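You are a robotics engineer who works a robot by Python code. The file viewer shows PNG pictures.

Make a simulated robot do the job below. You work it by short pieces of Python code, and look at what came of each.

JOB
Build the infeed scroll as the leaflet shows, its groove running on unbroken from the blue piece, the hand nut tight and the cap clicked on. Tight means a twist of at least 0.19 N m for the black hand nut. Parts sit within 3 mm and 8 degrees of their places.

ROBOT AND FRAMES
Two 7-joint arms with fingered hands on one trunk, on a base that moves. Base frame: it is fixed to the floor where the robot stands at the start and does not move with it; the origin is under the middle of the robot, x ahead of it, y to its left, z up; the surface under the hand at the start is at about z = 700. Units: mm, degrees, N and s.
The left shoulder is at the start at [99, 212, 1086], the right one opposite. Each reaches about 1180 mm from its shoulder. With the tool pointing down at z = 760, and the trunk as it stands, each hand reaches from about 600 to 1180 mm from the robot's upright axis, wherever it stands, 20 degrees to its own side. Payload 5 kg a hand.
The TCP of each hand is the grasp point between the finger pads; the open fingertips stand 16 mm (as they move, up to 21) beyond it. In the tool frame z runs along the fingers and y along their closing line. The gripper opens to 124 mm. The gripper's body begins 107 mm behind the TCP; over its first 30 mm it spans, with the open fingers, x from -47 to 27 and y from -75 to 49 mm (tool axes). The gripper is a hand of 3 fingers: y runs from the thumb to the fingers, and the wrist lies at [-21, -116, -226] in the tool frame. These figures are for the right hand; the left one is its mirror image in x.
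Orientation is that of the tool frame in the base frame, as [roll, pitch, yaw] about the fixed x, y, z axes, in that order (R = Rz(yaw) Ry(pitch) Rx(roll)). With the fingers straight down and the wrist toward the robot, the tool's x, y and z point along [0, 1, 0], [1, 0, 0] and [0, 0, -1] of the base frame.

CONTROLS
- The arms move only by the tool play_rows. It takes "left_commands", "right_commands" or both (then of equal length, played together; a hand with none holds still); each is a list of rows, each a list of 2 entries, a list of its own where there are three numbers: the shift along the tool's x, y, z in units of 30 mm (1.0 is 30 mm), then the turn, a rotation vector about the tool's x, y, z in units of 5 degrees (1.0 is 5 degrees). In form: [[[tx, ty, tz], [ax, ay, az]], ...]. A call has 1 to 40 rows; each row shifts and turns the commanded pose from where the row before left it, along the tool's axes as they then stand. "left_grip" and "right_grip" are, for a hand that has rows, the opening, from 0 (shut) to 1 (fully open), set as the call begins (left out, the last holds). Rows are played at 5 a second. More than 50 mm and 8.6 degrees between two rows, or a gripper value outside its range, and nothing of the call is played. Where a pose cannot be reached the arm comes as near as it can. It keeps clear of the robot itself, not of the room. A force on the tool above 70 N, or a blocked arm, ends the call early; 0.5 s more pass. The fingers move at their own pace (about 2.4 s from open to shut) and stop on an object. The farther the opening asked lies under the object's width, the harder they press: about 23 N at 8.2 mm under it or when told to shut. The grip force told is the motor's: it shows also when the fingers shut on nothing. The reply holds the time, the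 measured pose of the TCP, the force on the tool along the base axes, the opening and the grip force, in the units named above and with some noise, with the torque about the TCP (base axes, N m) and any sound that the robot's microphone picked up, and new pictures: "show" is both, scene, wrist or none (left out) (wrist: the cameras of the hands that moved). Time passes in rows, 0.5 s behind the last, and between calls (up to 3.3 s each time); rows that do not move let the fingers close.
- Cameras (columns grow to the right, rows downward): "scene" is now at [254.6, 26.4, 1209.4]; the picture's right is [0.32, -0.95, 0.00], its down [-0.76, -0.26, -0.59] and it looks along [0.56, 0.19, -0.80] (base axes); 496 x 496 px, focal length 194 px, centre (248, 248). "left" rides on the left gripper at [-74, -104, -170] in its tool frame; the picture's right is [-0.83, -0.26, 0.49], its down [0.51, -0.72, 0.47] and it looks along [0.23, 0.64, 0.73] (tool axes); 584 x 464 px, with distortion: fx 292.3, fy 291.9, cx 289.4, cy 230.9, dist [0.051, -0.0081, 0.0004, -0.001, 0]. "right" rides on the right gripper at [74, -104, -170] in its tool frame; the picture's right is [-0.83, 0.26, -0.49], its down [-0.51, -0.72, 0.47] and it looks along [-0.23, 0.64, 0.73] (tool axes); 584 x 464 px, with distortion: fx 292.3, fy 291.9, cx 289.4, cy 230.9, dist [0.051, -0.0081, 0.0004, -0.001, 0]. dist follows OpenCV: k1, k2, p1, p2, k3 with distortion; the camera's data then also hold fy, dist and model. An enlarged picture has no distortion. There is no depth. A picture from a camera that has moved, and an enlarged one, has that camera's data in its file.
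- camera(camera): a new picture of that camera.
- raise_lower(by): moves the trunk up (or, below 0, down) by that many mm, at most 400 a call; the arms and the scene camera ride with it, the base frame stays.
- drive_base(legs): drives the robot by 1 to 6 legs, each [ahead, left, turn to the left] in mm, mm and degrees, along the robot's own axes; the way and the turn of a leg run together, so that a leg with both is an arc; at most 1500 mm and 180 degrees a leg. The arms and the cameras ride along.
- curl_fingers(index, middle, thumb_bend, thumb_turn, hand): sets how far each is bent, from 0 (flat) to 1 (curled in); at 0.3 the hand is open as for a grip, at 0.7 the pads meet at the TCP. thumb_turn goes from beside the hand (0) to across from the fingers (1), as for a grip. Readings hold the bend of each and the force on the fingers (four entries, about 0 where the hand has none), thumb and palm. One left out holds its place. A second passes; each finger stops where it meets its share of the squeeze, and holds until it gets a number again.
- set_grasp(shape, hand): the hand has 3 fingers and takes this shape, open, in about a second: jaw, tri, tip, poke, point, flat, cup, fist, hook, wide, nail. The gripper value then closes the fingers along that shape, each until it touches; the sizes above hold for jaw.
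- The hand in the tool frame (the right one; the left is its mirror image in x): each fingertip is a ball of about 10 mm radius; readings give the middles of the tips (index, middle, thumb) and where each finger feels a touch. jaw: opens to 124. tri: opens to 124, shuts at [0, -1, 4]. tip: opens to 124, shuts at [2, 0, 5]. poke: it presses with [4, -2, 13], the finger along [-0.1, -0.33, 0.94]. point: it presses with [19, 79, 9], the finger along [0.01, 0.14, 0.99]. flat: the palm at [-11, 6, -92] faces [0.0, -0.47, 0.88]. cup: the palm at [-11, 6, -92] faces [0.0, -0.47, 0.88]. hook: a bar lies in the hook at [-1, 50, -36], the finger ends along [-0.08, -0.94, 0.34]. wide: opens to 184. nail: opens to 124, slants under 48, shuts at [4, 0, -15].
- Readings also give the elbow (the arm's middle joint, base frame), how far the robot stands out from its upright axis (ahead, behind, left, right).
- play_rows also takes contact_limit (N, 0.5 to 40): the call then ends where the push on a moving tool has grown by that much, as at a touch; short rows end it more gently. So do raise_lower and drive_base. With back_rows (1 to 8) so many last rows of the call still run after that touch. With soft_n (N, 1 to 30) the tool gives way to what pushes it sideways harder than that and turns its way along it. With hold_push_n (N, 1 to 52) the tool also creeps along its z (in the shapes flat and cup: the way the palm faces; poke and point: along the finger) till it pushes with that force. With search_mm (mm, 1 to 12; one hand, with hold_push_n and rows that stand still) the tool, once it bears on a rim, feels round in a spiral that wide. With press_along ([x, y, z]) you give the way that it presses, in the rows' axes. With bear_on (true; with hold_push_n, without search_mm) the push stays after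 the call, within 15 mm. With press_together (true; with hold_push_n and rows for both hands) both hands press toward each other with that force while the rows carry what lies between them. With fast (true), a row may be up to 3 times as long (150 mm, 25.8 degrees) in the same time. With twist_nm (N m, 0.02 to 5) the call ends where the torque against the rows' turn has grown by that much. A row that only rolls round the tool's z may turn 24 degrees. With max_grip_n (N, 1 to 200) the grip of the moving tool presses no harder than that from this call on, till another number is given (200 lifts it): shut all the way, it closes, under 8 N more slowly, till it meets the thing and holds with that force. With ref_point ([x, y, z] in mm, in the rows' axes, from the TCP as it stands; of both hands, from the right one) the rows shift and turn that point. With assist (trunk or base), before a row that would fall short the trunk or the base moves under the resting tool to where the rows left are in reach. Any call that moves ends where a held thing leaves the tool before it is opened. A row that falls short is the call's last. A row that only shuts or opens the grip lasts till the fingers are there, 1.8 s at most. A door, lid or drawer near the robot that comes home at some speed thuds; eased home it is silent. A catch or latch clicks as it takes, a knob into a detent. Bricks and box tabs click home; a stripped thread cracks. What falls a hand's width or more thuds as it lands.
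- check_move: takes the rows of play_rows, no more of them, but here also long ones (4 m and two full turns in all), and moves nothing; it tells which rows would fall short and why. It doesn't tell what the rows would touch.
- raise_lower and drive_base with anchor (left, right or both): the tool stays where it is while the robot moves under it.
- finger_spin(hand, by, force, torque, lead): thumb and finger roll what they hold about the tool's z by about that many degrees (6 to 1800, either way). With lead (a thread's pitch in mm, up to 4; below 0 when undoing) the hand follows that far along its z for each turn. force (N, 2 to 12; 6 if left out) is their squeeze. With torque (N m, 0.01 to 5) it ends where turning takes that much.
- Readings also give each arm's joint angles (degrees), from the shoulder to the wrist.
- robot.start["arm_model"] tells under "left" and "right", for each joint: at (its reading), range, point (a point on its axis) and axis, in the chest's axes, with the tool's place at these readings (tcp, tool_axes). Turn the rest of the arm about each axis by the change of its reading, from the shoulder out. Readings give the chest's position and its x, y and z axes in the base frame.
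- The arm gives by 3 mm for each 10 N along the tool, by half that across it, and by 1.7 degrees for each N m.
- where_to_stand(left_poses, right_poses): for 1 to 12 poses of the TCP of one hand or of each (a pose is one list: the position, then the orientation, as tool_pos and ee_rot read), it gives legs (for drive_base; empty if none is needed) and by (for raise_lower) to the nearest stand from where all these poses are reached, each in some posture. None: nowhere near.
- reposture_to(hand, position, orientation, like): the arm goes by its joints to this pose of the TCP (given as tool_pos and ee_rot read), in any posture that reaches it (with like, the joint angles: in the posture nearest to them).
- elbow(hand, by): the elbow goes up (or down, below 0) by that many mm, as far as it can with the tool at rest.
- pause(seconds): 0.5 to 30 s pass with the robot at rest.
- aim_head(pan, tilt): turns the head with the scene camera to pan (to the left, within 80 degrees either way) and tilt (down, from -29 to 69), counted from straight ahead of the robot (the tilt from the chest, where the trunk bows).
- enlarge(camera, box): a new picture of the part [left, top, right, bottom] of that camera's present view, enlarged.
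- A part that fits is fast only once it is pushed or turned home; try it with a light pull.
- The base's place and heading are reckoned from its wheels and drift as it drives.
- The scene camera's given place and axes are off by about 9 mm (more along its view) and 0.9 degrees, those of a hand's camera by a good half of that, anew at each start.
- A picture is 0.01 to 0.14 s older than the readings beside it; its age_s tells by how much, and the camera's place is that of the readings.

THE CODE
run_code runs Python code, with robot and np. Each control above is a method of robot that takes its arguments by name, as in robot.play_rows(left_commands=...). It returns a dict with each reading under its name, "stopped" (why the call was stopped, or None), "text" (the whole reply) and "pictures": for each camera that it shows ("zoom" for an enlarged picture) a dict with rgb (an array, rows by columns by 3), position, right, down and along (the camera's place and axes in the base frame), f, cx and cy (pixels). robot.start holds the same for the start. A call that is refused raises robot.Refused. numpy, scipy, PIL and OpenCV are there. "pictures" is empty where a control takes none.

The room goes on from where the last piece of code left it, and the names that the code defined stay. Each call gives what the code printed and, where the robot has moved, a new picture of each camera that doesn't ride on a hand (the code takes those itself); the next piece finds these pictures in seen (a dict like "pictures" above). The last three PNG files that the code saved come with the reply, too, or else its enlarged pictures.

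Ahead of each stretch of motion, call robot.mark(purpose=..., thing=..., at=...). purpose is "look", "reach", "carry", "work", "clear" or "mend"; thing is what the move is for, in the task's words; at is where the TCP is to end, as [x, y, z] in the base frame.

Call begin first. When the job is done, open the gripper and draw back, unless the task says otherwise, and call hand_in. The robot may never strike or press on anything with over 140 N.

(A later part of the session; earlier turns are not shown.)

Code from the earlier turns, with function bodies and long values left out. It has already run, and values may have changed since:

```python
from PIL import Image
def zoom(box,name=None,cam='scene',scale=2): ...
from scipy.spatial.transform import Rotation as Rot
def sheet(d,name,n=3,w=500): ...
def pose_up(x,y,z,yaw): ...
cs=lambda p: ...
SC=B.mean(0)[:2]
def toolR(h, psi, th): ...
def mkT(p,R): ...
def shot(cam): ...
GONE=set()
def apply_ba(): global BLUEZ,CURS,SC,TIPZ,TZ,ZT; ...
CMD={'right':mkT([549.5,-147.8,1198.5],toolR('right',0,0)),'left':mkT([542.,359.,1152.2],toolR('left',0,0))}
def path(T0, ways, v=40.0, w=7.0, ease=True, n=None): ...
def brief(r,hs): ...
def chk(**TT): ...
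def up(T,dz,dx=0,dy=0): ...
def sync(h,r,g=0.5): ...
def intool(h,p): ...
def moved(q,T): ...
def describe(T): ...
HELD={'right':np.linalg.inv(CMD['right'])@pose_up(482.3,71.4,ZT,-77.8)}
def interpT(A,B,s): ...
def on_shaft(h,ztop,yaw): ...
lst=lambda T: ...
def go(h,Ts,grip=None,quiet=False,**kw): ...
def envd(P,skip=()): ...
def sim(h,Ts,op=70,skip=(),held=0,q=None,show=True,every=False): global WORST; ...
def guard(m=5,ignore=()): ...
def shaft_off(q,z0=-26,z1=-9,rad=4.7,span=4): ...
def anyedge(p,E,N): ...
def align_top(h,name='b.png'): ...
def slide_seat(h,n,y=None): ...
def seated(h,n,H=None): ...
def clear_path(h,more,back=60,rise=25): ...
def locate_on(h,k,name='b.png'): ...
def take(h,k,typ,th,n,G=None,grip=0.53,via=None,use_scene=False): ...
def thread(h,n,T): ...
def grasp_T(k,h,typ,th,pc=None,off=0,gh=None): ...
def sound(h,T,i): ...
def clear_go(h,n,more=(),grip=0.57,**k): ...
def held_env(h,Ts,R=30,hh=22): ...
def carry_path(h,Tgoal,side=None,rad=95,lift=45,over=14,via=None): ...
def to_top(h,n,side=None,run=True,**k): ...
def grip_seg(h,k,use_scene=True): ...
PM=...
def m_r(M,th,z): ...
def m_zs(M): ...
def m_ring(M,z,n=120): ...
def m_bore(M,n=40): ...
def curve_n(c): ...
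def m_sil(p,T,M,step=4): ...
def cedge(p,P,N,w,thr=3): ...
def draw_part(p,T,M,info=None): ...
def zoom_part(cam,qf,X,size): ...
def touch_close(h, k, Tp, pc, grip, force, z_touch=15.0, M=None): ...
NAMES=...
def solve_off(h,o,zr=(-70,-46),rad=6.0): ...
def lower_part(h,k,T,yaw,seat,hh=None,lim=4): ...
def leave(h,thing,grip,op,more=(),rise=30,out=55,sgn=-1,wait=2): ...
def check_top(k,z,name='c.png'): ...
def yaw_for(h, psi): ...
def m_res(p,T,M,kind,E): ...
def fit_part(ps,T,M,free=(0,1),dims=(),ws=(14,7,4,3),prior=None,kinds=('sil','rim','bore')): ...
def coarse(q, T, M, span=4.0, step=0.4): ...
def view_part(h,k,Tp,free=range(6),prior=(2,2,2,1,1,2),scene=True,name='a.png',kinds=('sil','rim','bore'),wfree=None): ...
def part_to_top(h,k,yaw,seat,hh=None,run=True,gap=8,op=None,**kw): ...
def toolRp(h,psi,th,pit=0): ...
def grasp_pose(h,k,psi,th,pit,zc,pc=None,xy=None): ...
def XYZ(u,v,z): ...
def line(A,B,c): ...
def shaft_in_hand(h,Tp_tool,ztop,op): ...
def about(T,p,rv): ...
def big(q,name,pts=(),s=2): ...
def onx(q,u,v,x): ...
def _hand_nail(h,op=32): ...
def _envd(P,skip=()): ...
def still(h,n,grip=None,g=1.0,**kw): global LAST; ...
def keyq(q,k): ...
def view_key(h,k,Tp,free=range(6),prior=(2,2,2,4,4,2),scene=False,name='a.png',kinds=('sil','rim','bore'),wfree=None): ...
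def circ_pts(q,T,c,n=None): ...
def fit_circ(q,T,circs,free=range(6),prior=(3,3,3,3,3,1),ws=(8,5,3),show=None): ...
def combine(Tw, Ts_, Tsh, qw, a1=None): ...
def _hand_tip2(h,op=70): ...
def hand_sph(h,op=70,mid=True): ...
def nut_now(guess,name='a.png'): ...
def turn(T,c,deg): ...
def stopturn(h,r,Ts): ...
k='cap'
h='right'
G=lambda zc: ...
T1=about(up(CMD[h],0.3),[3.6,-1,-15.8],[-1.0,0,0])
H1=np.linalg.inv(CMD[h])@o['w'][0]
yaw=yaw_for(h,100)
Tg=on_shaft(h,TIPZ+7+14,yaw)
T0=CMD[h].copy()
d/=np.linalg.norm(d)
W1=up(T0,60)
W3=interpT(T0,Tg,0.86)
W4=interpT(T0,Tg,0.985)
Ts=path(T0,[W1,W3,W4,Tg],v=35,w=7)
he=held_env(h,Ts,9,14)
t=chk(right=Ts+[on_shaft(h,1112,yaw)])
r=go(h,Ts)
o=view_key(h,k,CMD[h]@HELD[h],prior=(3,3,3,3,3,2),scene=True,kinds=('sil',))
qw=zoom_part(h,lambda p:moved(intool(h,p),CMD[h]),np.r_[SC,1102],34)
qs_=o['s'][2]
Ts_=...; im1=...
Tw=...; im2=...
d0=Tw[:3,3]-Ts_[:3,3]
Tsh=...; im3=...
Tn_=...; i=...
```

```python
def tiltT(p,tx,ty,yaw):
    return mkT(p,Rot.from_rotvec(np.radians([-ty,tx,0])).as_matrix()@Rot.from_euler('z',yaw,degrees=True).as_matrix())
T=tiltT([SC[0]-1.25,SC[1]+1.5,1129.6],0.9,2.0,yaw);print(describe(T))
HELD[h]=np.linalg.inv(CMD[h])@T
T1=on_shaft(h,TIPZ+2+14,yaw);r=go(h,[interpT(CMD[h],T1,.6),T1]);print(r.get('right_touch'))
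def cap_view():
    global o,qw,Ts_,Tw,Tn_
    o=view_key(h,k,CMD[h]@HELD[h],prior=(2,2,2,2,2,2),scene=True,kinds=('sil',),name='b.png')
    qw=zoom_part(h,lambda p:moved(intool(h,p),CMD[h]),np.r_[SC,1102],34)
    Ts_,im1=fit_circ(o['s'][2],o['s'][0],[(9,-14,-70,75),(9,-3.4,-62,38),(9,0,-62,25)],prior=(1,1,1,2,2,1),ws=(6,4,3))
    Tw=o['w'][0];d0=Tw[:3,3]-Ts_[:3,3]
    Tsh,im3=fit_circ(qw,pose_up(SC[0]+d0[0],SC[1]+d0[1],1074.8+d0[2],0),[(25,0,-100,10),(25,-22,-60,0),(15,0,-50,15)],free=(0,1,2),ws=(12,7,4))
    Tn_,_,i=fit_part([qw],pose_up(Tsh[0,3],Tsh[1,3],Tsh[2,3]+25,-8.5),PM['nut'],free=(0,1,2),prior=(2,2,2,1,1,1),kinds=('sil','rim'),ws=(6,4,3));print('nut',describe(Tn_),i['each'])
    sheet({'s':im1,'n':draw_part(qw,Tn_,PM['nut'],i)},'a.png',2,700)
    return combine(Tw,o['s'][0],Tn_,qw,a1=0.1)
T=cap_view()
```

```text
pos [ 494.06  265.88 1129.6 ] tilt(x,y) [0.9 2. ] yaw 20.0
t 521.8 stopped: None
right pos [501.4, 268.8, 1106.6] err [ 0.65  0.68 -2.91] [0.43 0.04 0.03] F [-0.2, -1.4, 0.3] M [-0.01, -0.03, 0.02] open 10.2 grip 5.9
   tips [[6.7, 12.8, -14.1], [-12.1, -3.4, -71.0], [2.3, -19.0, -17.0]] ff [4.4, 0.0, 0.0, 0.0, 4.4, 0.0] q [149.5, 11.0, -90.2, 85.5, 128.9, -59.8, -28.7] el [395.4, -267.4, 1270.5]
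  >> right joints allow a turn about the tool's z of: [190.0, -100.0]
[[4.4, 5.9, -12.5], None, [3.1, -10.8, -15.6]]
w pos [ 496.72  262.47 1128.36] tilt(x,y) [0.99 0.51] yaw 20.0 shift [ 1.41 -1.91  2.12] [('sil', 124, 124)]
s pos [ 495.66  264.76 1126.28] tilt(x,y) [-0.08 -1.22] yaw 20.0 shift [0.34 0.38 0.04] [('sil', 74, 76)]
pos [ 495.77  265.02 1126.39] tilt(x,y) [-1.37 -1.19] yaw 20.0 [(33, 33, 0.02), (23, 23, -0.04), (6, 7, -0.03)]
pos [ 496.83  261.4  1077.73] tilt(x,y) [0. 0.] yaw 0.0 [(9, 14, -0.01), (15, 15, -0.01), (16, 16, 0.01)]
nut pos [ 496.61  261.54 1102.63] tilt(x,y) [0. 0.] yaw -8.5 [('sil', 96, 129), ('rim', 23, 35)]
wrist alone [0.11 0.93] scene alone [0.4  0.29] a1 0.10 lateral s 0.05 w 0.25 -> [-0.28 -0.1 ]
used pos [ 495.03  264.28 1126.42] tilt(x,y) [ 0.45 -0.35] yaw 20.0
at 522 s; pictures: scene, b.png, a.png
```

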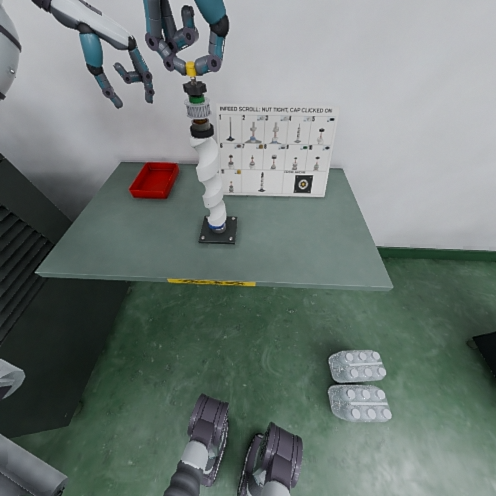

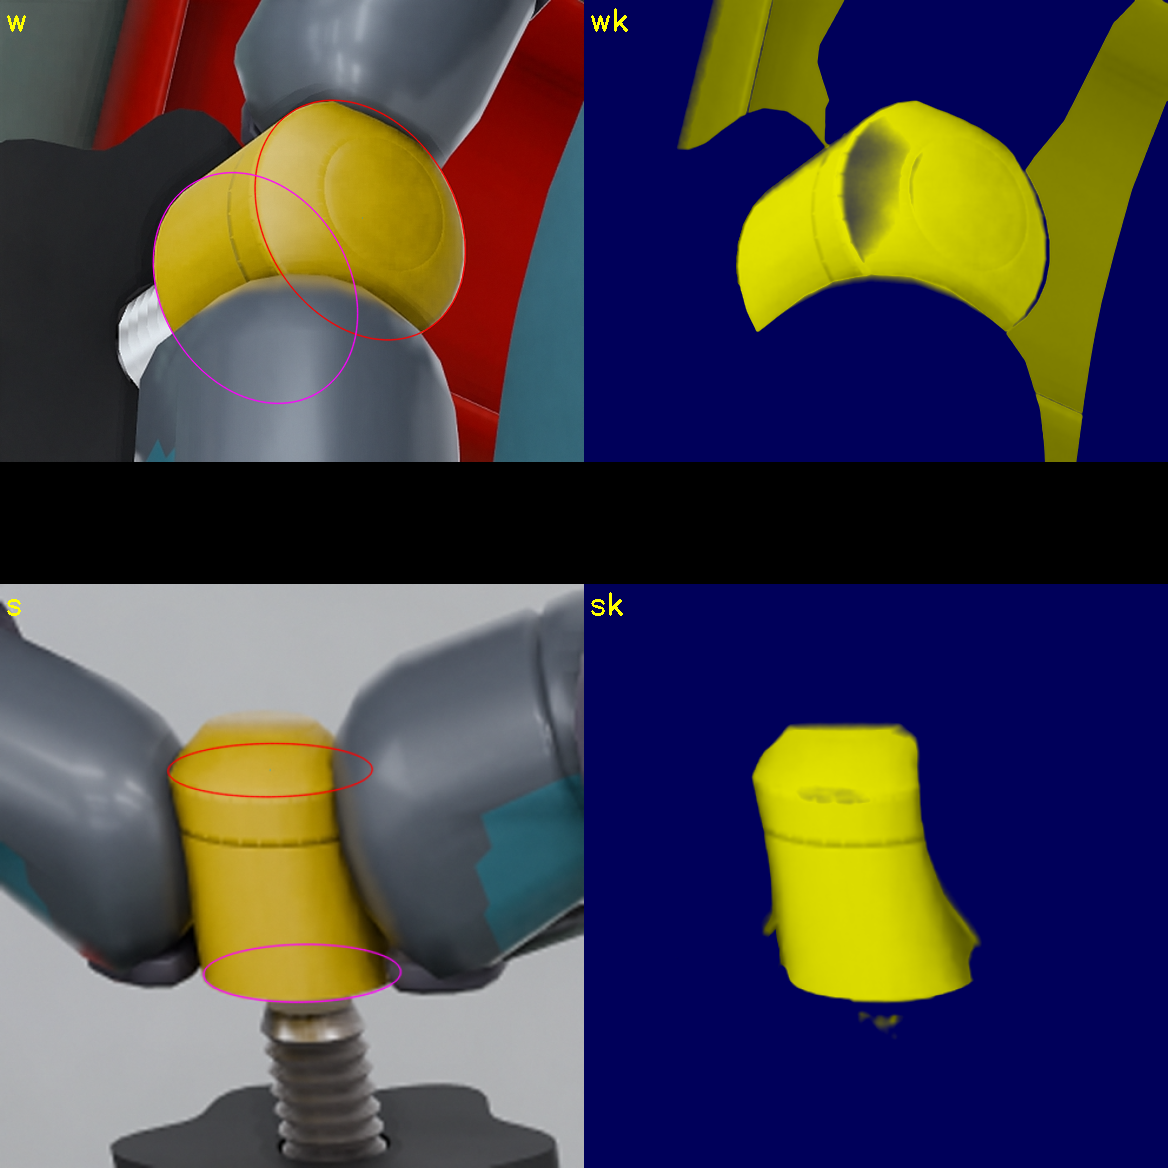

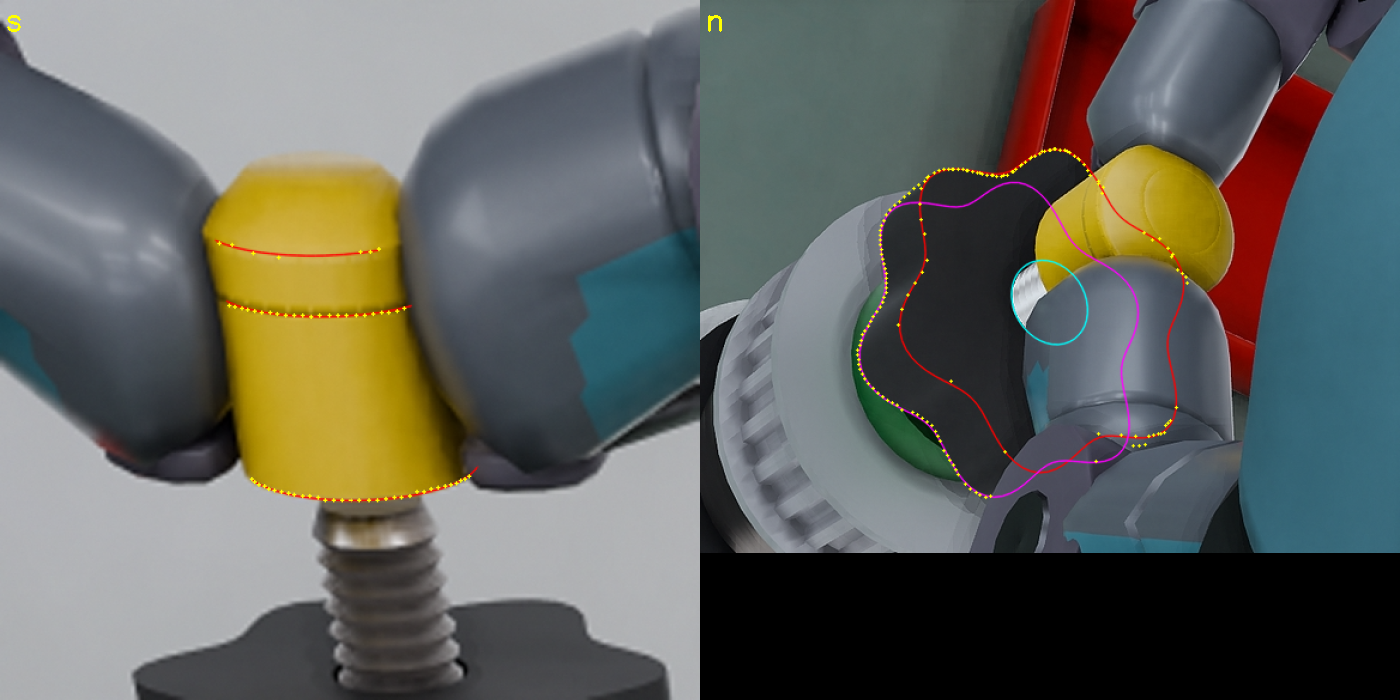

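```python
T=tiltT([SC[0]-0.1,SC[1]+0.0,1126.35],0,-0.4,yaw);HELD[h]=np.linalg.inv(CMD[h])@T
robot.mark(purpose='work',thing=NAMES[k],at=lst(on_shaft(h,1100+14,yaw)))
zs=np.arange(TIPZ,1096,-2.)
r=go(h,[on_shaft(h,z+14,yaw) for z in zs],contact_limit=3)
def extra(r): return [l for l in r['text'].split('\n') if not l.startswith(('left','right','trunk','robot x','stands','chest','head','time'))]
print('bottom at',(CMD[h]@HELD[h])[2,3]-14,r.get('right_touch'),extra(r))
def cap_z(g,name='a.png',full=False):
    q=zoom_part('scene',cs,np.r_[SC,1110],24);best=None
    cir=[(9,-14,-85,85),(9,-3.4,-85,85),(5.4,3,100,260)] if full else [(9,-14,-55,55),(9,-3.4,-55,35),(5.4,3,120,240)]
    T_,im=fit_circ(q,pose_up(495.55,264.6,g,0),cir,prior=(.3,.3,3,2,2,1),ws=(14,8,4));print('cap bottom %.2f, above the nut %.2f'%(T_[2,3]-14,T_[2,3]-14-1099.8))
    sheet({'seen':q['rgb'],'fit':im},name,2,640);return T_
Tc=cap_z((CMD[h]@HELD[h])[2,3]+0.7)
```

```text
t 524.0 stopped: stopped in row 8 (right hand): the force on the tool changed by as much as was asked; the commanded pose now lies on the row's line, as far along as the tool got
right pos [500.6, 267.5, 1096.5] err [-0.25 -0.5   3.13] [ 0.26 -0.16  0.02] F [0.0, 0.9, 0.2] M [0.01, 0.01, 0.02] open 10.2 grip 5.2
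   tips [[6.7, 12.8, -14.1], [-12.1, -3.4, -71.0], [3.3, -17.8, -16.6]] ff [4.8, 0.0, 0.0, 0.0, 4.4, 0.1] q [148.8, 11.1, -91.0, 86.1, 128.1, -59.1, -28.7] el [398.1, -271.3, 1266.1]
  >> right joints allow a turn about the tool's z of: [200.0, -110.0]
  >> stopped in row 8 (right hand): the force on the tool changed by as much as was asked; the commanded pose now lies on the row's line, as far along as the tool got
bottom at 1099.370034515862 [[4.0, 6.9, -12.7], None, [3.9, -10.9, -14.5]] ["stopped in row 8 (right hand): the force on the tool changed by as much as was asked; the commanded pose now lies on the row's line, as far along as the tool got"]
pos [ 495.54  264.65 1113.83] tilt(x,y) [2.68 0.05] yaw -0.0 [(12, 19, 0.01), (3, 3, -0.14), (21, 28, -0.03)]
cap bottom 1099.83, above the nut 0.03
at 524 s; pictures: scene, a.png
```

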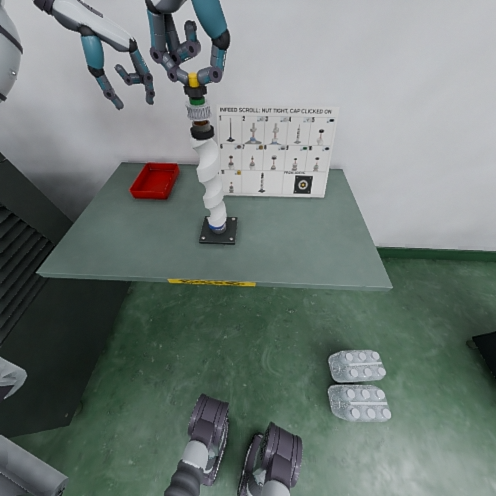

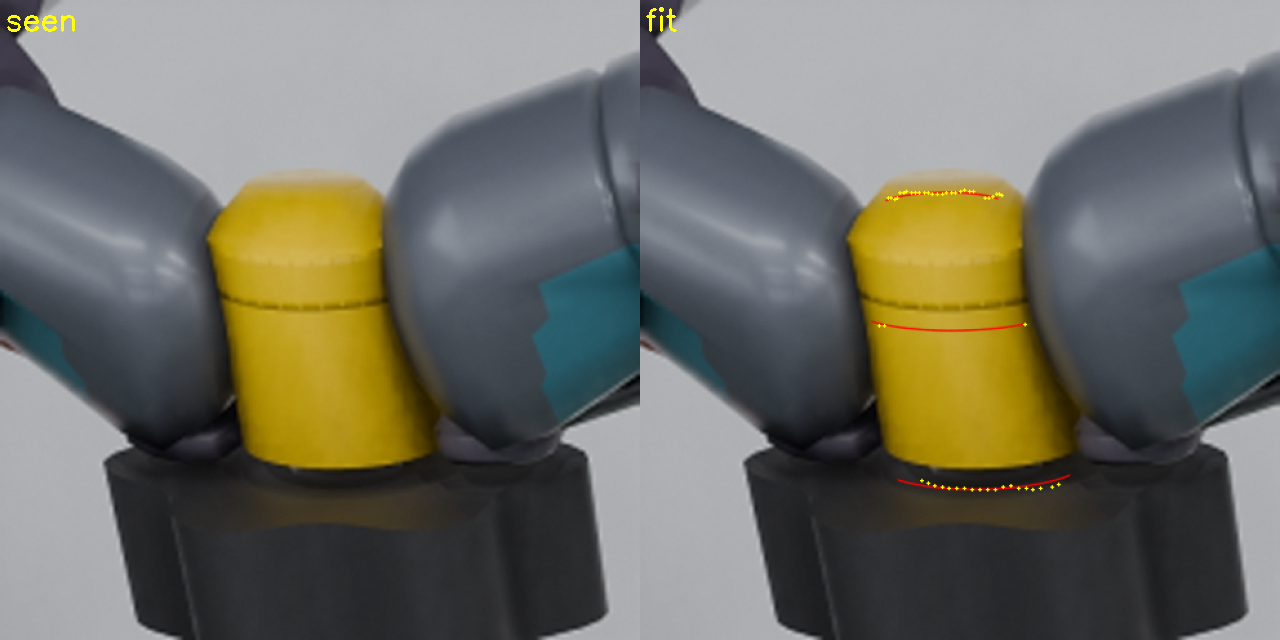

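```python
Tc=cap_z(1115.5)
q=zoom_part('scene',cs,np.r_[SC,1103],17);big(q,'b.png')
```

```text
pos [ 495.56  264.77 1114.71] tilt(x,y) [6.84 1.35] yaw -0.1 [(17, 24, 0.11), (8, 21, -0.22), (18, 23, 0.01)]
cap bottom 1100.71, above the nut 0.91
at 524 s; pictures: a.png, b.png
```

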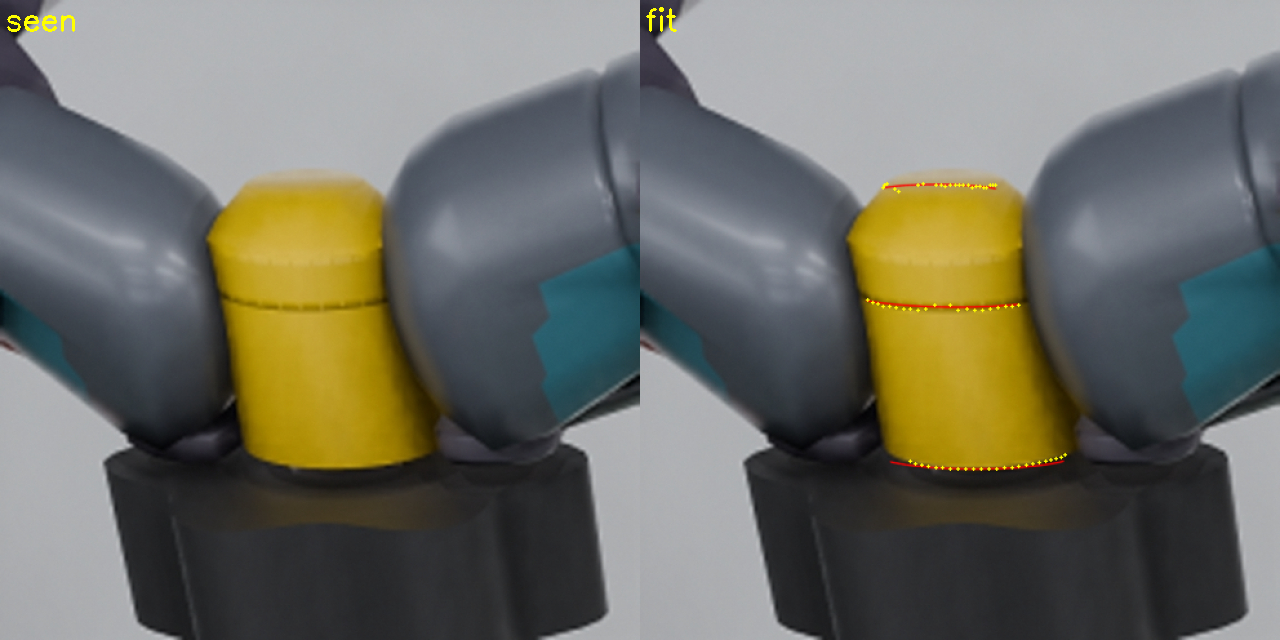

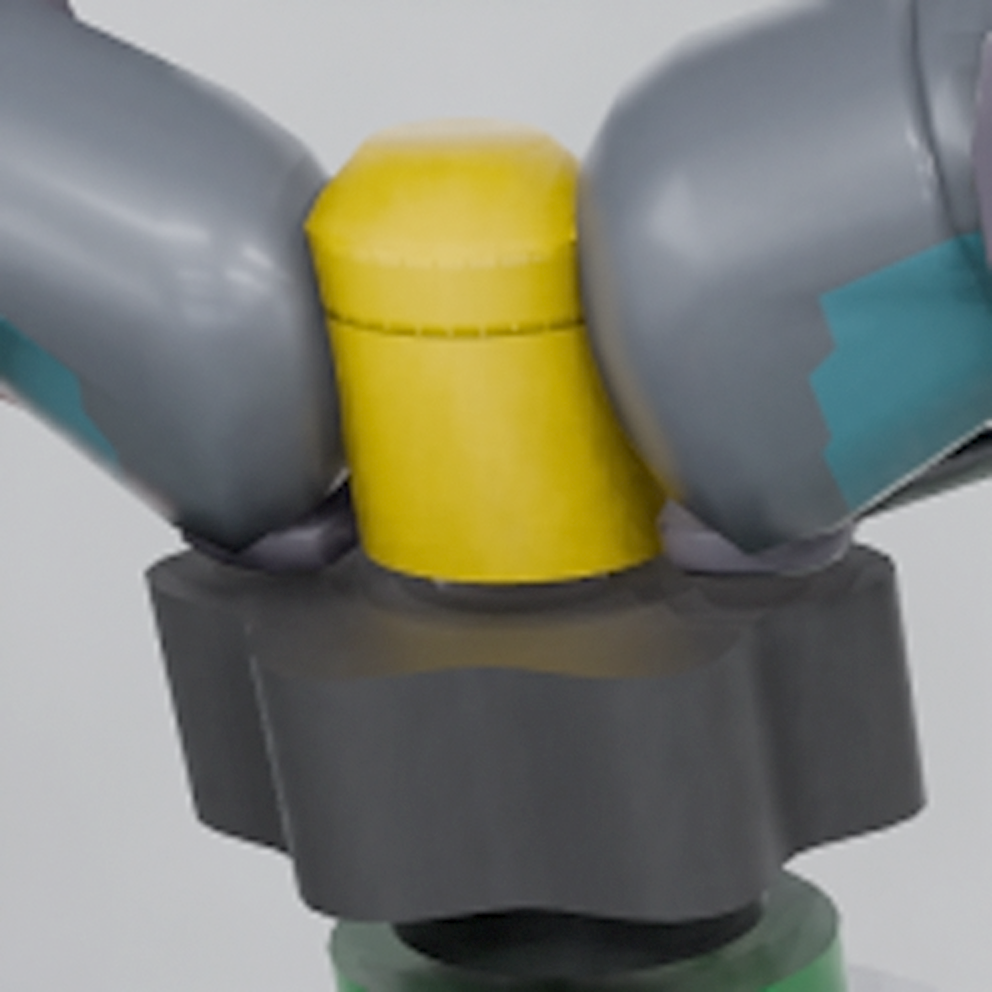

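```python
def cap_z(g,name='a.png',full=False):
    q=zoom_part('scene',cs,np.r_[SC,1110],24)
    cir=[(9,-14,-85,85),(9,-3.4,-85,85),(5.4,3,100,260)] if full else [(9,-14,-55,55),(9,-3.4,-55,35)]
    T_,im=fit_circ(keyq(q,'cap') if False else q,pose_up(495.55,264.6,g,0),cir,free=(2,),ws=(9,6,4));print('cap bottom %.2f, above the nut %.2f'%(T_[2,3]-14,T_[2,3]-14-1099.8))
    sheet({'seen':q['rgb'],'fit':im},name,2,640);return T_
Tc=cap_z(1115.6,'b.png')
r=still(h,2,0,max_grip_n=14);print(r.get('right_touch'),extra(r))
r=still(h,6,hold_push_n=14);print(r.get('right_touch'),extra(r),r.get('right_mean force'))
Tc=cap_z(1114.8)
```

```text
pos [ 495.55  264.6  1115.47] tilt(x,y) [0. 0.] yaw 0.0 [(24, 27, -0.01), (18, 20, 0.01)]
cap bottom 1101.47, above the nut 1.67
t 524.7 stopped: None
right pos [500.6, 267.5, 1096.6] err [-0.25 -0.5   0.1 ] [ 0.26 -0.16  0.02] F [0.0, 0.8, 0.6] M [0.0, 0.0, -0.02] open 9.0 grip 14.5
   tips [[6.7, 12.8, -14.1], [-11.4, -3.4, -70.5], [3.3, -17.8, -16.6]] ff [12.4, 0.0, 0.0, 0.0, 12.0, 0.0] q [148.8, 11.1, -91.0, 86.1, 128.2, -59.1, -28.7] el [398.1, -271.3, 1266.1]
  >> right joints allow a turn about the tool's z of: [200.0, -110.0]
[[5.2, 6.8, -9.6], None, [5.6, -11.1, -10.6]] []
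t 526.1 stopped: None
right pos [501.7, 268.3, 1094.9] err [ 0.85  0.3  -1.6 ] [ 0.66 -0.09  0.03] F [1.4, 0.5, 13.9] M [0.02, 0.14, -0.05] open 10.3 grip 14.0
   tips [[5.6, 12.6, -15.5], [-12.3, -3.3, -71.3], [3.3, -17.8, -16.6]] ff [28.5, 0.0, 0.0, 0.1, 15.8, 0.0] q [148.4, 11.1, -90.9, 86.2, 127.9, -58.9, -28.5] el [397.4, -268.2, 1268.5]
  >> right joints allow a turn about the tool's z of: [200.0, -110.0]
  >> heard: snap
[[7.0, 7.0, -7.5], None, [5.1, -11.2, -10.8]] ['heard: snap'] [1.38, 0.69, 9.9]
pos [ 495.55  264.6  1113.96] tilt(x,y) [0. 0.] yaw 0.0 [(27, 27, 0.02), (19, 19, -0.06)]
cap bottom 1099.96, above the nut 0.16
at 526 s; pictures: scene, b.png, a.png
```

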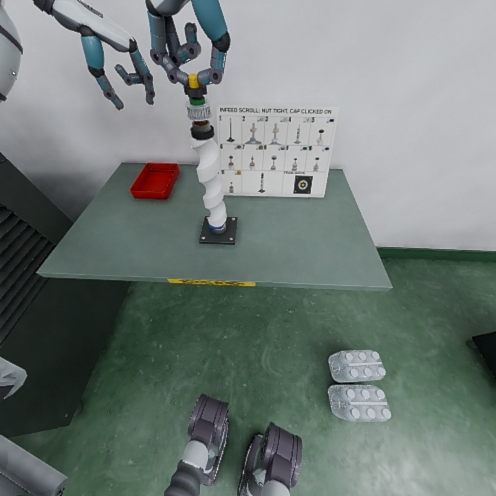

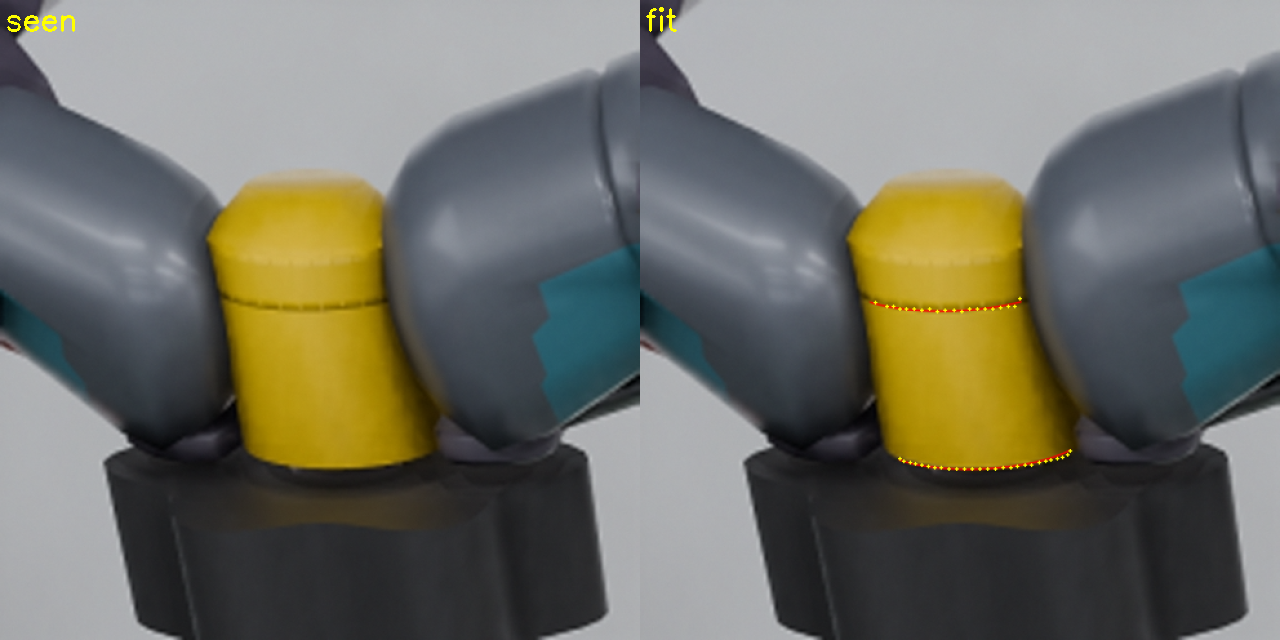

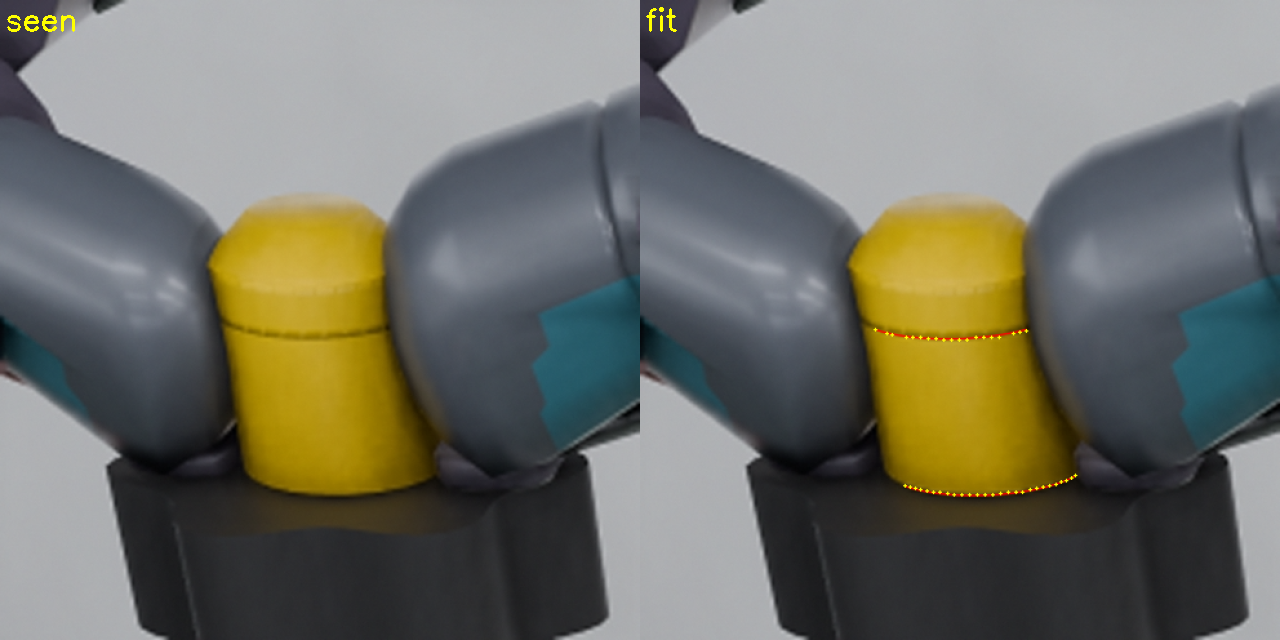

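```python
r=robot.pause(seconds=0.5);LAST=r;brief(r,[h]);print(r.get('right_mean force'),extra(r))
```

```text
t 526.6 stopped: None
right pos [501.7, 268.3, 1094.9] err [0.74 0.12 4.22] [ 0.46 -0.13  0.02] F [2.1, 1.0, 13.2] M [0.0, 0.12, 0.05] open 10.3 grip 13.3
   tips [[5.6, 12.6, -15.5], [-12.3, -3.3, -71.3], [3.3, -17.8, -16.6]] ff [28.4, 0.0, 0.1, 0.1, 15.9, 0.0] q [148.4, 11.1, -90.9, 86.2, 127.9, -58.9, -28.5] el [399.0, -267.6, 1268.4]
[2.11, 0.6, 13.35] []
at 527 s; pictures: scene
```

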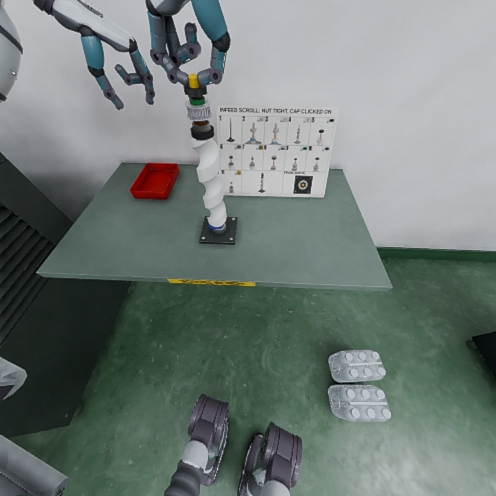

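```python
T0=CMD[h].copy()
r=go(h,[up(T0,1.8),up(T0,3.2),up(T0,3.2),up(T0,3.2)]);F=r['right_mean force'][2];print(F,extra(r))
for i in range(3):
    if F<-1.5: break
    dz=float(np.clip((F+2.3)*0.33,0.3,2.0));T0=up(CMD[h],dz)
    r=go(h,[T0]*3);F=r['right_mean force'][2];print(dz,F,extra(r))
Tc=cap_z(1114.2)
```

```text
t 527.5 stopped: None
right pos [501.7, 268.3, 1095.1] err [0.74 0.12 1.22] [ 0.46 -0.12  0.12] F [0.2, 2.1, 7.5] M [0.01, 0.06, -0.04] open 10.1 grip 14.4
   tips [[6.9, 13.4, -14.1], [-12.3, -3.3, -71.3], [3.3, -17.8, -16.6]] ff [24.0, 0.1, 0.1, 0.0, 13.1, 0.0] q [148.4, 11.1, -90.7, 86.2, 127.7, -59.1, -28.5] el [399.6, -266.9, 1266.7]
  >> right joints allow a turn about the tool's z of: [200.0, -110.0]
6.86 []
t 528.2 stopped: None
right pos [501.7, 268.3, 1095.1] err [ 0.74  0.12 -0.78] [ 0.36 -0.14  0.12] F [1.7, 0.0, 4.4] M [0.0, 0.06, -0.01] open 10.0 grip 14.8
   tips [[6.9, 13.4, -14.1], [-12.3, -3.3, -71.3], [3.3, -17.8, -16.6]] ff [21.4, 0.0, 0.0, 0.0, 13.5, 0.0] q [148.4, 11.1, -90.7, 86.2, 127.7, -59.2, -28.4] el [397.6, -266.0, 1266.4]
  >> right joints allow a turn about the tool's z of: [200.0, -110.0]
2.0 5.6 []
t 528.9 stopped: None
right pos [501.7, 268.2, 1095.3] err [ 0.74  0.02 -2.58] [ 0.36 -0.14  0.12] F [0.3, 1.3, 2.7] M [-0.02, 0.02, -0.03] open 9.5 grip 13.4
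   tips [[6.9, 13.4, -14.1], [-12.3, -3.3, -71.3], [3.3, -17.8, -16.6]] ff [20.4, 0.0, 0.1, 0.0, 11.6, 0.1] q [148.4, 11.1, -90.6, 86.2, 127.6, -59.3, -28.4] el [397.8, -269.0, 1264.2]
  >> right joints allow a turn about the tool's z of: [200.0, -110.0]
2.0 1.35 []
t 529.6 stopped: None
right pos [502.4, 268.5, 1095.2] err [ 1.44  0.32 -3.89] [ 0.26 -0.16  0.12] F [0.2, 1.4, 0.6] M [0.01, 0.04, 0.05] open 9.5 grip 13.8
   tips [[6.9, 13.4, -14.1], [-12.3, -3.3, -71.3], [3.3, -17.8, -16.6]] ff [17.6, 0.0, 0.0, 0.0, 11.8, 0.0] q [148.4, 11.1, -90.6, 86.2, 127.6, -59.3, -28.4] el [397.9, -268.1, 1267.6]
  >> right joints allow a turn about the tool's z of: [200.0, -110.0]
1.2045000000000001 0.14 []
pos [ 495.55  264.6  1113.99] tilt(x,y) [0. 0.] yaw 0.0 [(27, 27, 0.04), (22, 22, -0.06)]
cap bottom 1099.99, above the nut 0.19
at 530 s; pictures: scene, a.png
```

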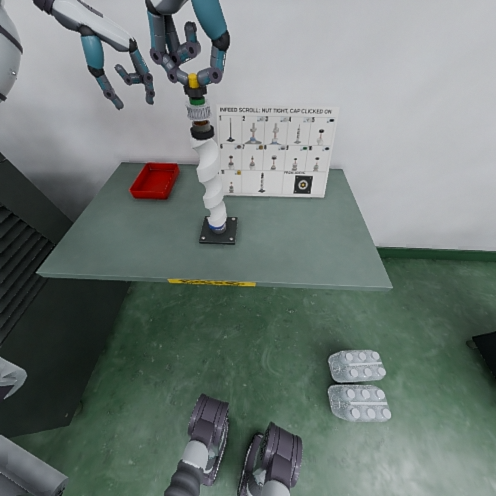

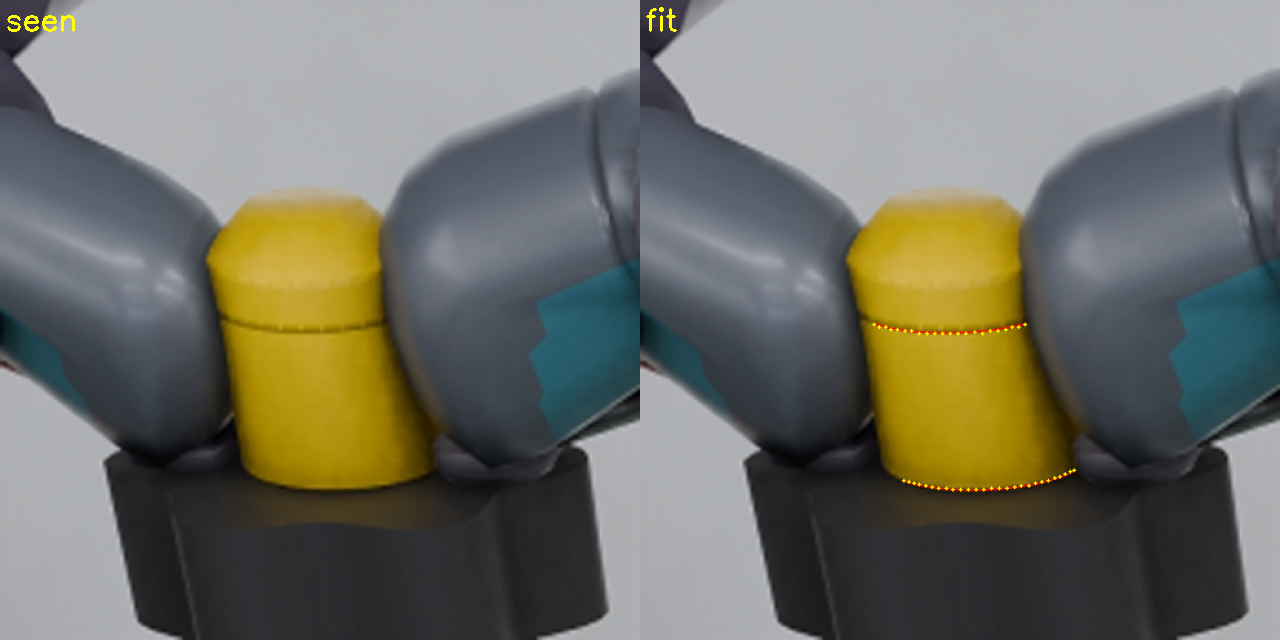

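```python
T0=up(CMD[h],1.8);r=go(h,[T0]*3);print(r['right_mean force'],extra(r))
Tc=cap_z(1114.1)
```

```text
t 530.3 stopped: None
right pos [502.4, 268.5, 1095.6] err [ 1.44  0.32 -5.29] [ 0.26 -0.16  0.12] F [-1.6, 2.0, -4.5] M [0.02, -0.03, -0.02] open 8.4 grip 14.2
   tips [[6.9, 13.4, -14.1], [-12.3, -3.3, -71.3], [3.3, -18.4, -15.8]] ff [14.8, 0.0, 0.1, 0.1, 10.5, 0.1] q [148.4, 11.1, -90.5, 86.2, 127.6, -59.4, -28.4] el [397.9, -268.1, 1267.6]
  >> right joints allow a turn about the tool's z of: [200.0, -100.0]
[-1.01, 0.43, -4.14] []
pos [ 495.55  264.6  1113.99] tilt(x,y) [0. 0.] yaw 0.0 [(27, 27, 0.04), (18, 19, -0.06)]
cap bottom 1099.99, above the nut 0.19
at 530 s; pictures: scene, a.png
```

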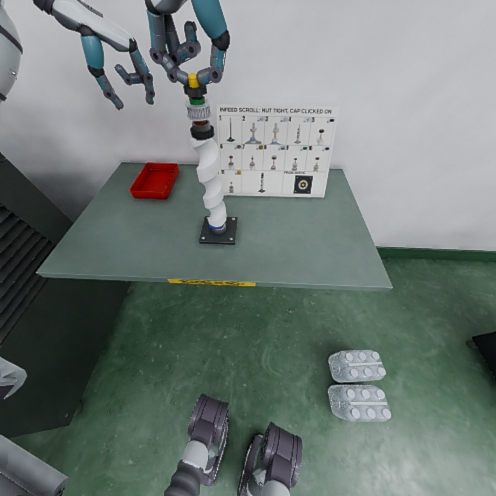

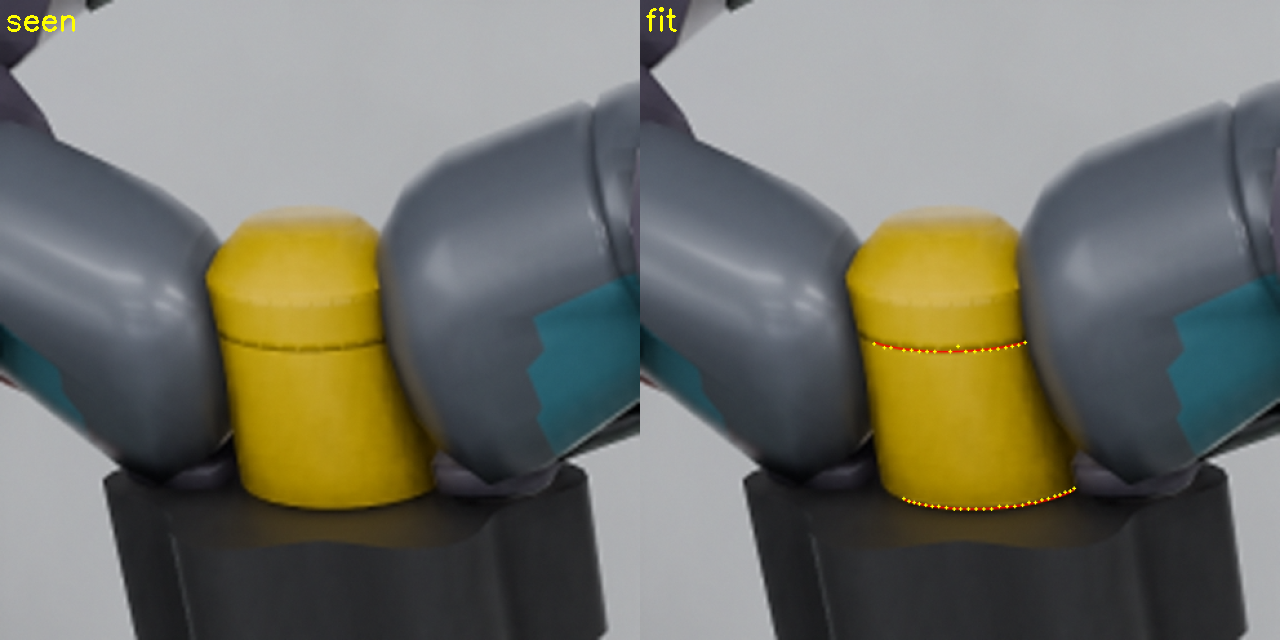

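```python
T0=CMD[h].copy();x=-T0[:3,0][:2]/np.linalg.norm(T0[:3,0][:2])
Tm=mkT([600,70,1090],toolR(h,85,0))
Ts=[T0]+path(T0,[up(T0,26,*(x*6)),up(T0,36,*(x*45+np.array([5,-30]))),Tm],v=34);sim(h,Ts[2:],op=34);guard(4)
assert chk(right=Ts).startswith('every')
robot.mark(purpose='clear',thing=NAMES[k],at=lst(Tm))
r=go(h,Ts,36/124,max_grip_n=200);print(extra(r));assert not r['stopped']
Tc=cap_z(1114.0,'x.png',full=True);Tn=nut_now(1099.8,'y.png')
q1=zoom_part('scene',cs,np.r_[SC,1070],62);q2=zoom_part('scene',cs,np.r_[SC,950],105);q3=zoom_part('scene',cs,np.r_[SC,800],125)
sheet({'top':q1['rgb'],'mid':q2['rgb'],'low':q3['rgb']},'a.png',3,640)
Image.fromarray(shot('scene')['rgb']).resize((992,992),Image.LANCZOS).save('b.png')
z=zoom([216,100,346,205],'c.png',scale=2.4)
```

```text
right 9 rows; margin 22 q [134  27 -74  88 110 -76 -21] [(34, ('shaft', 'tip'), 0), (37, ('stack', 'tip'), 0), (82, ('shaft', 'hand'), 4), (88, ('stack', 'hand'), 5), (99, ('table', 'tip'), 0)]
every row is in reach
right fingertips at the last pose, as now bent (base frame): [[596.0, 83.0, 1100.0], [612.0, 65.0, 1157.0], [596.0, 51.0, 1102.0]]
t 534.5 stopped: None
right pos [601.5, 69.4, 1086.1] err [ 1.5 -0.6 -3.9] [0.42 0.27 0.3 ] F [-0.8, 0.0, 0.3] M [-0.06, -0.03, 0.03] open 37.8 grip 0.0
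   tips [[3.7, 28.1, -15.0], [-11.5, -4.5, -57.2], [2.9, -29.4, -16.3]] ff [0.0, 0.0, 0.0, 0.1, 0.0, 0.0] q [147.9, 28.7, -93.6, 88.1, 125.8, -63.9, -28.2] el [367.2, -410.2, 1238.5]
  >> right joints allow a turn about the tool's z of: [220.0, -120.0]
[]
pos [ 495.55  264.6  1113.89] tilt(x,y) [0. 0.] yaw 0.0 [(41, 42, 0.06), (30, 40, 0.03), (26, 36, 0.08)]
cap bottom 1099.89, above the nut 0.09
nut pos [ 495.44  264.54 1099.76] tilt(x,y) [ 0.04 -0.02] yaw -8.3 gap 0.96 [('sil', 149, 164), ('rim', 60, 61)]
at 534 s; pictures: scene, a.png, b.png, c.png
```

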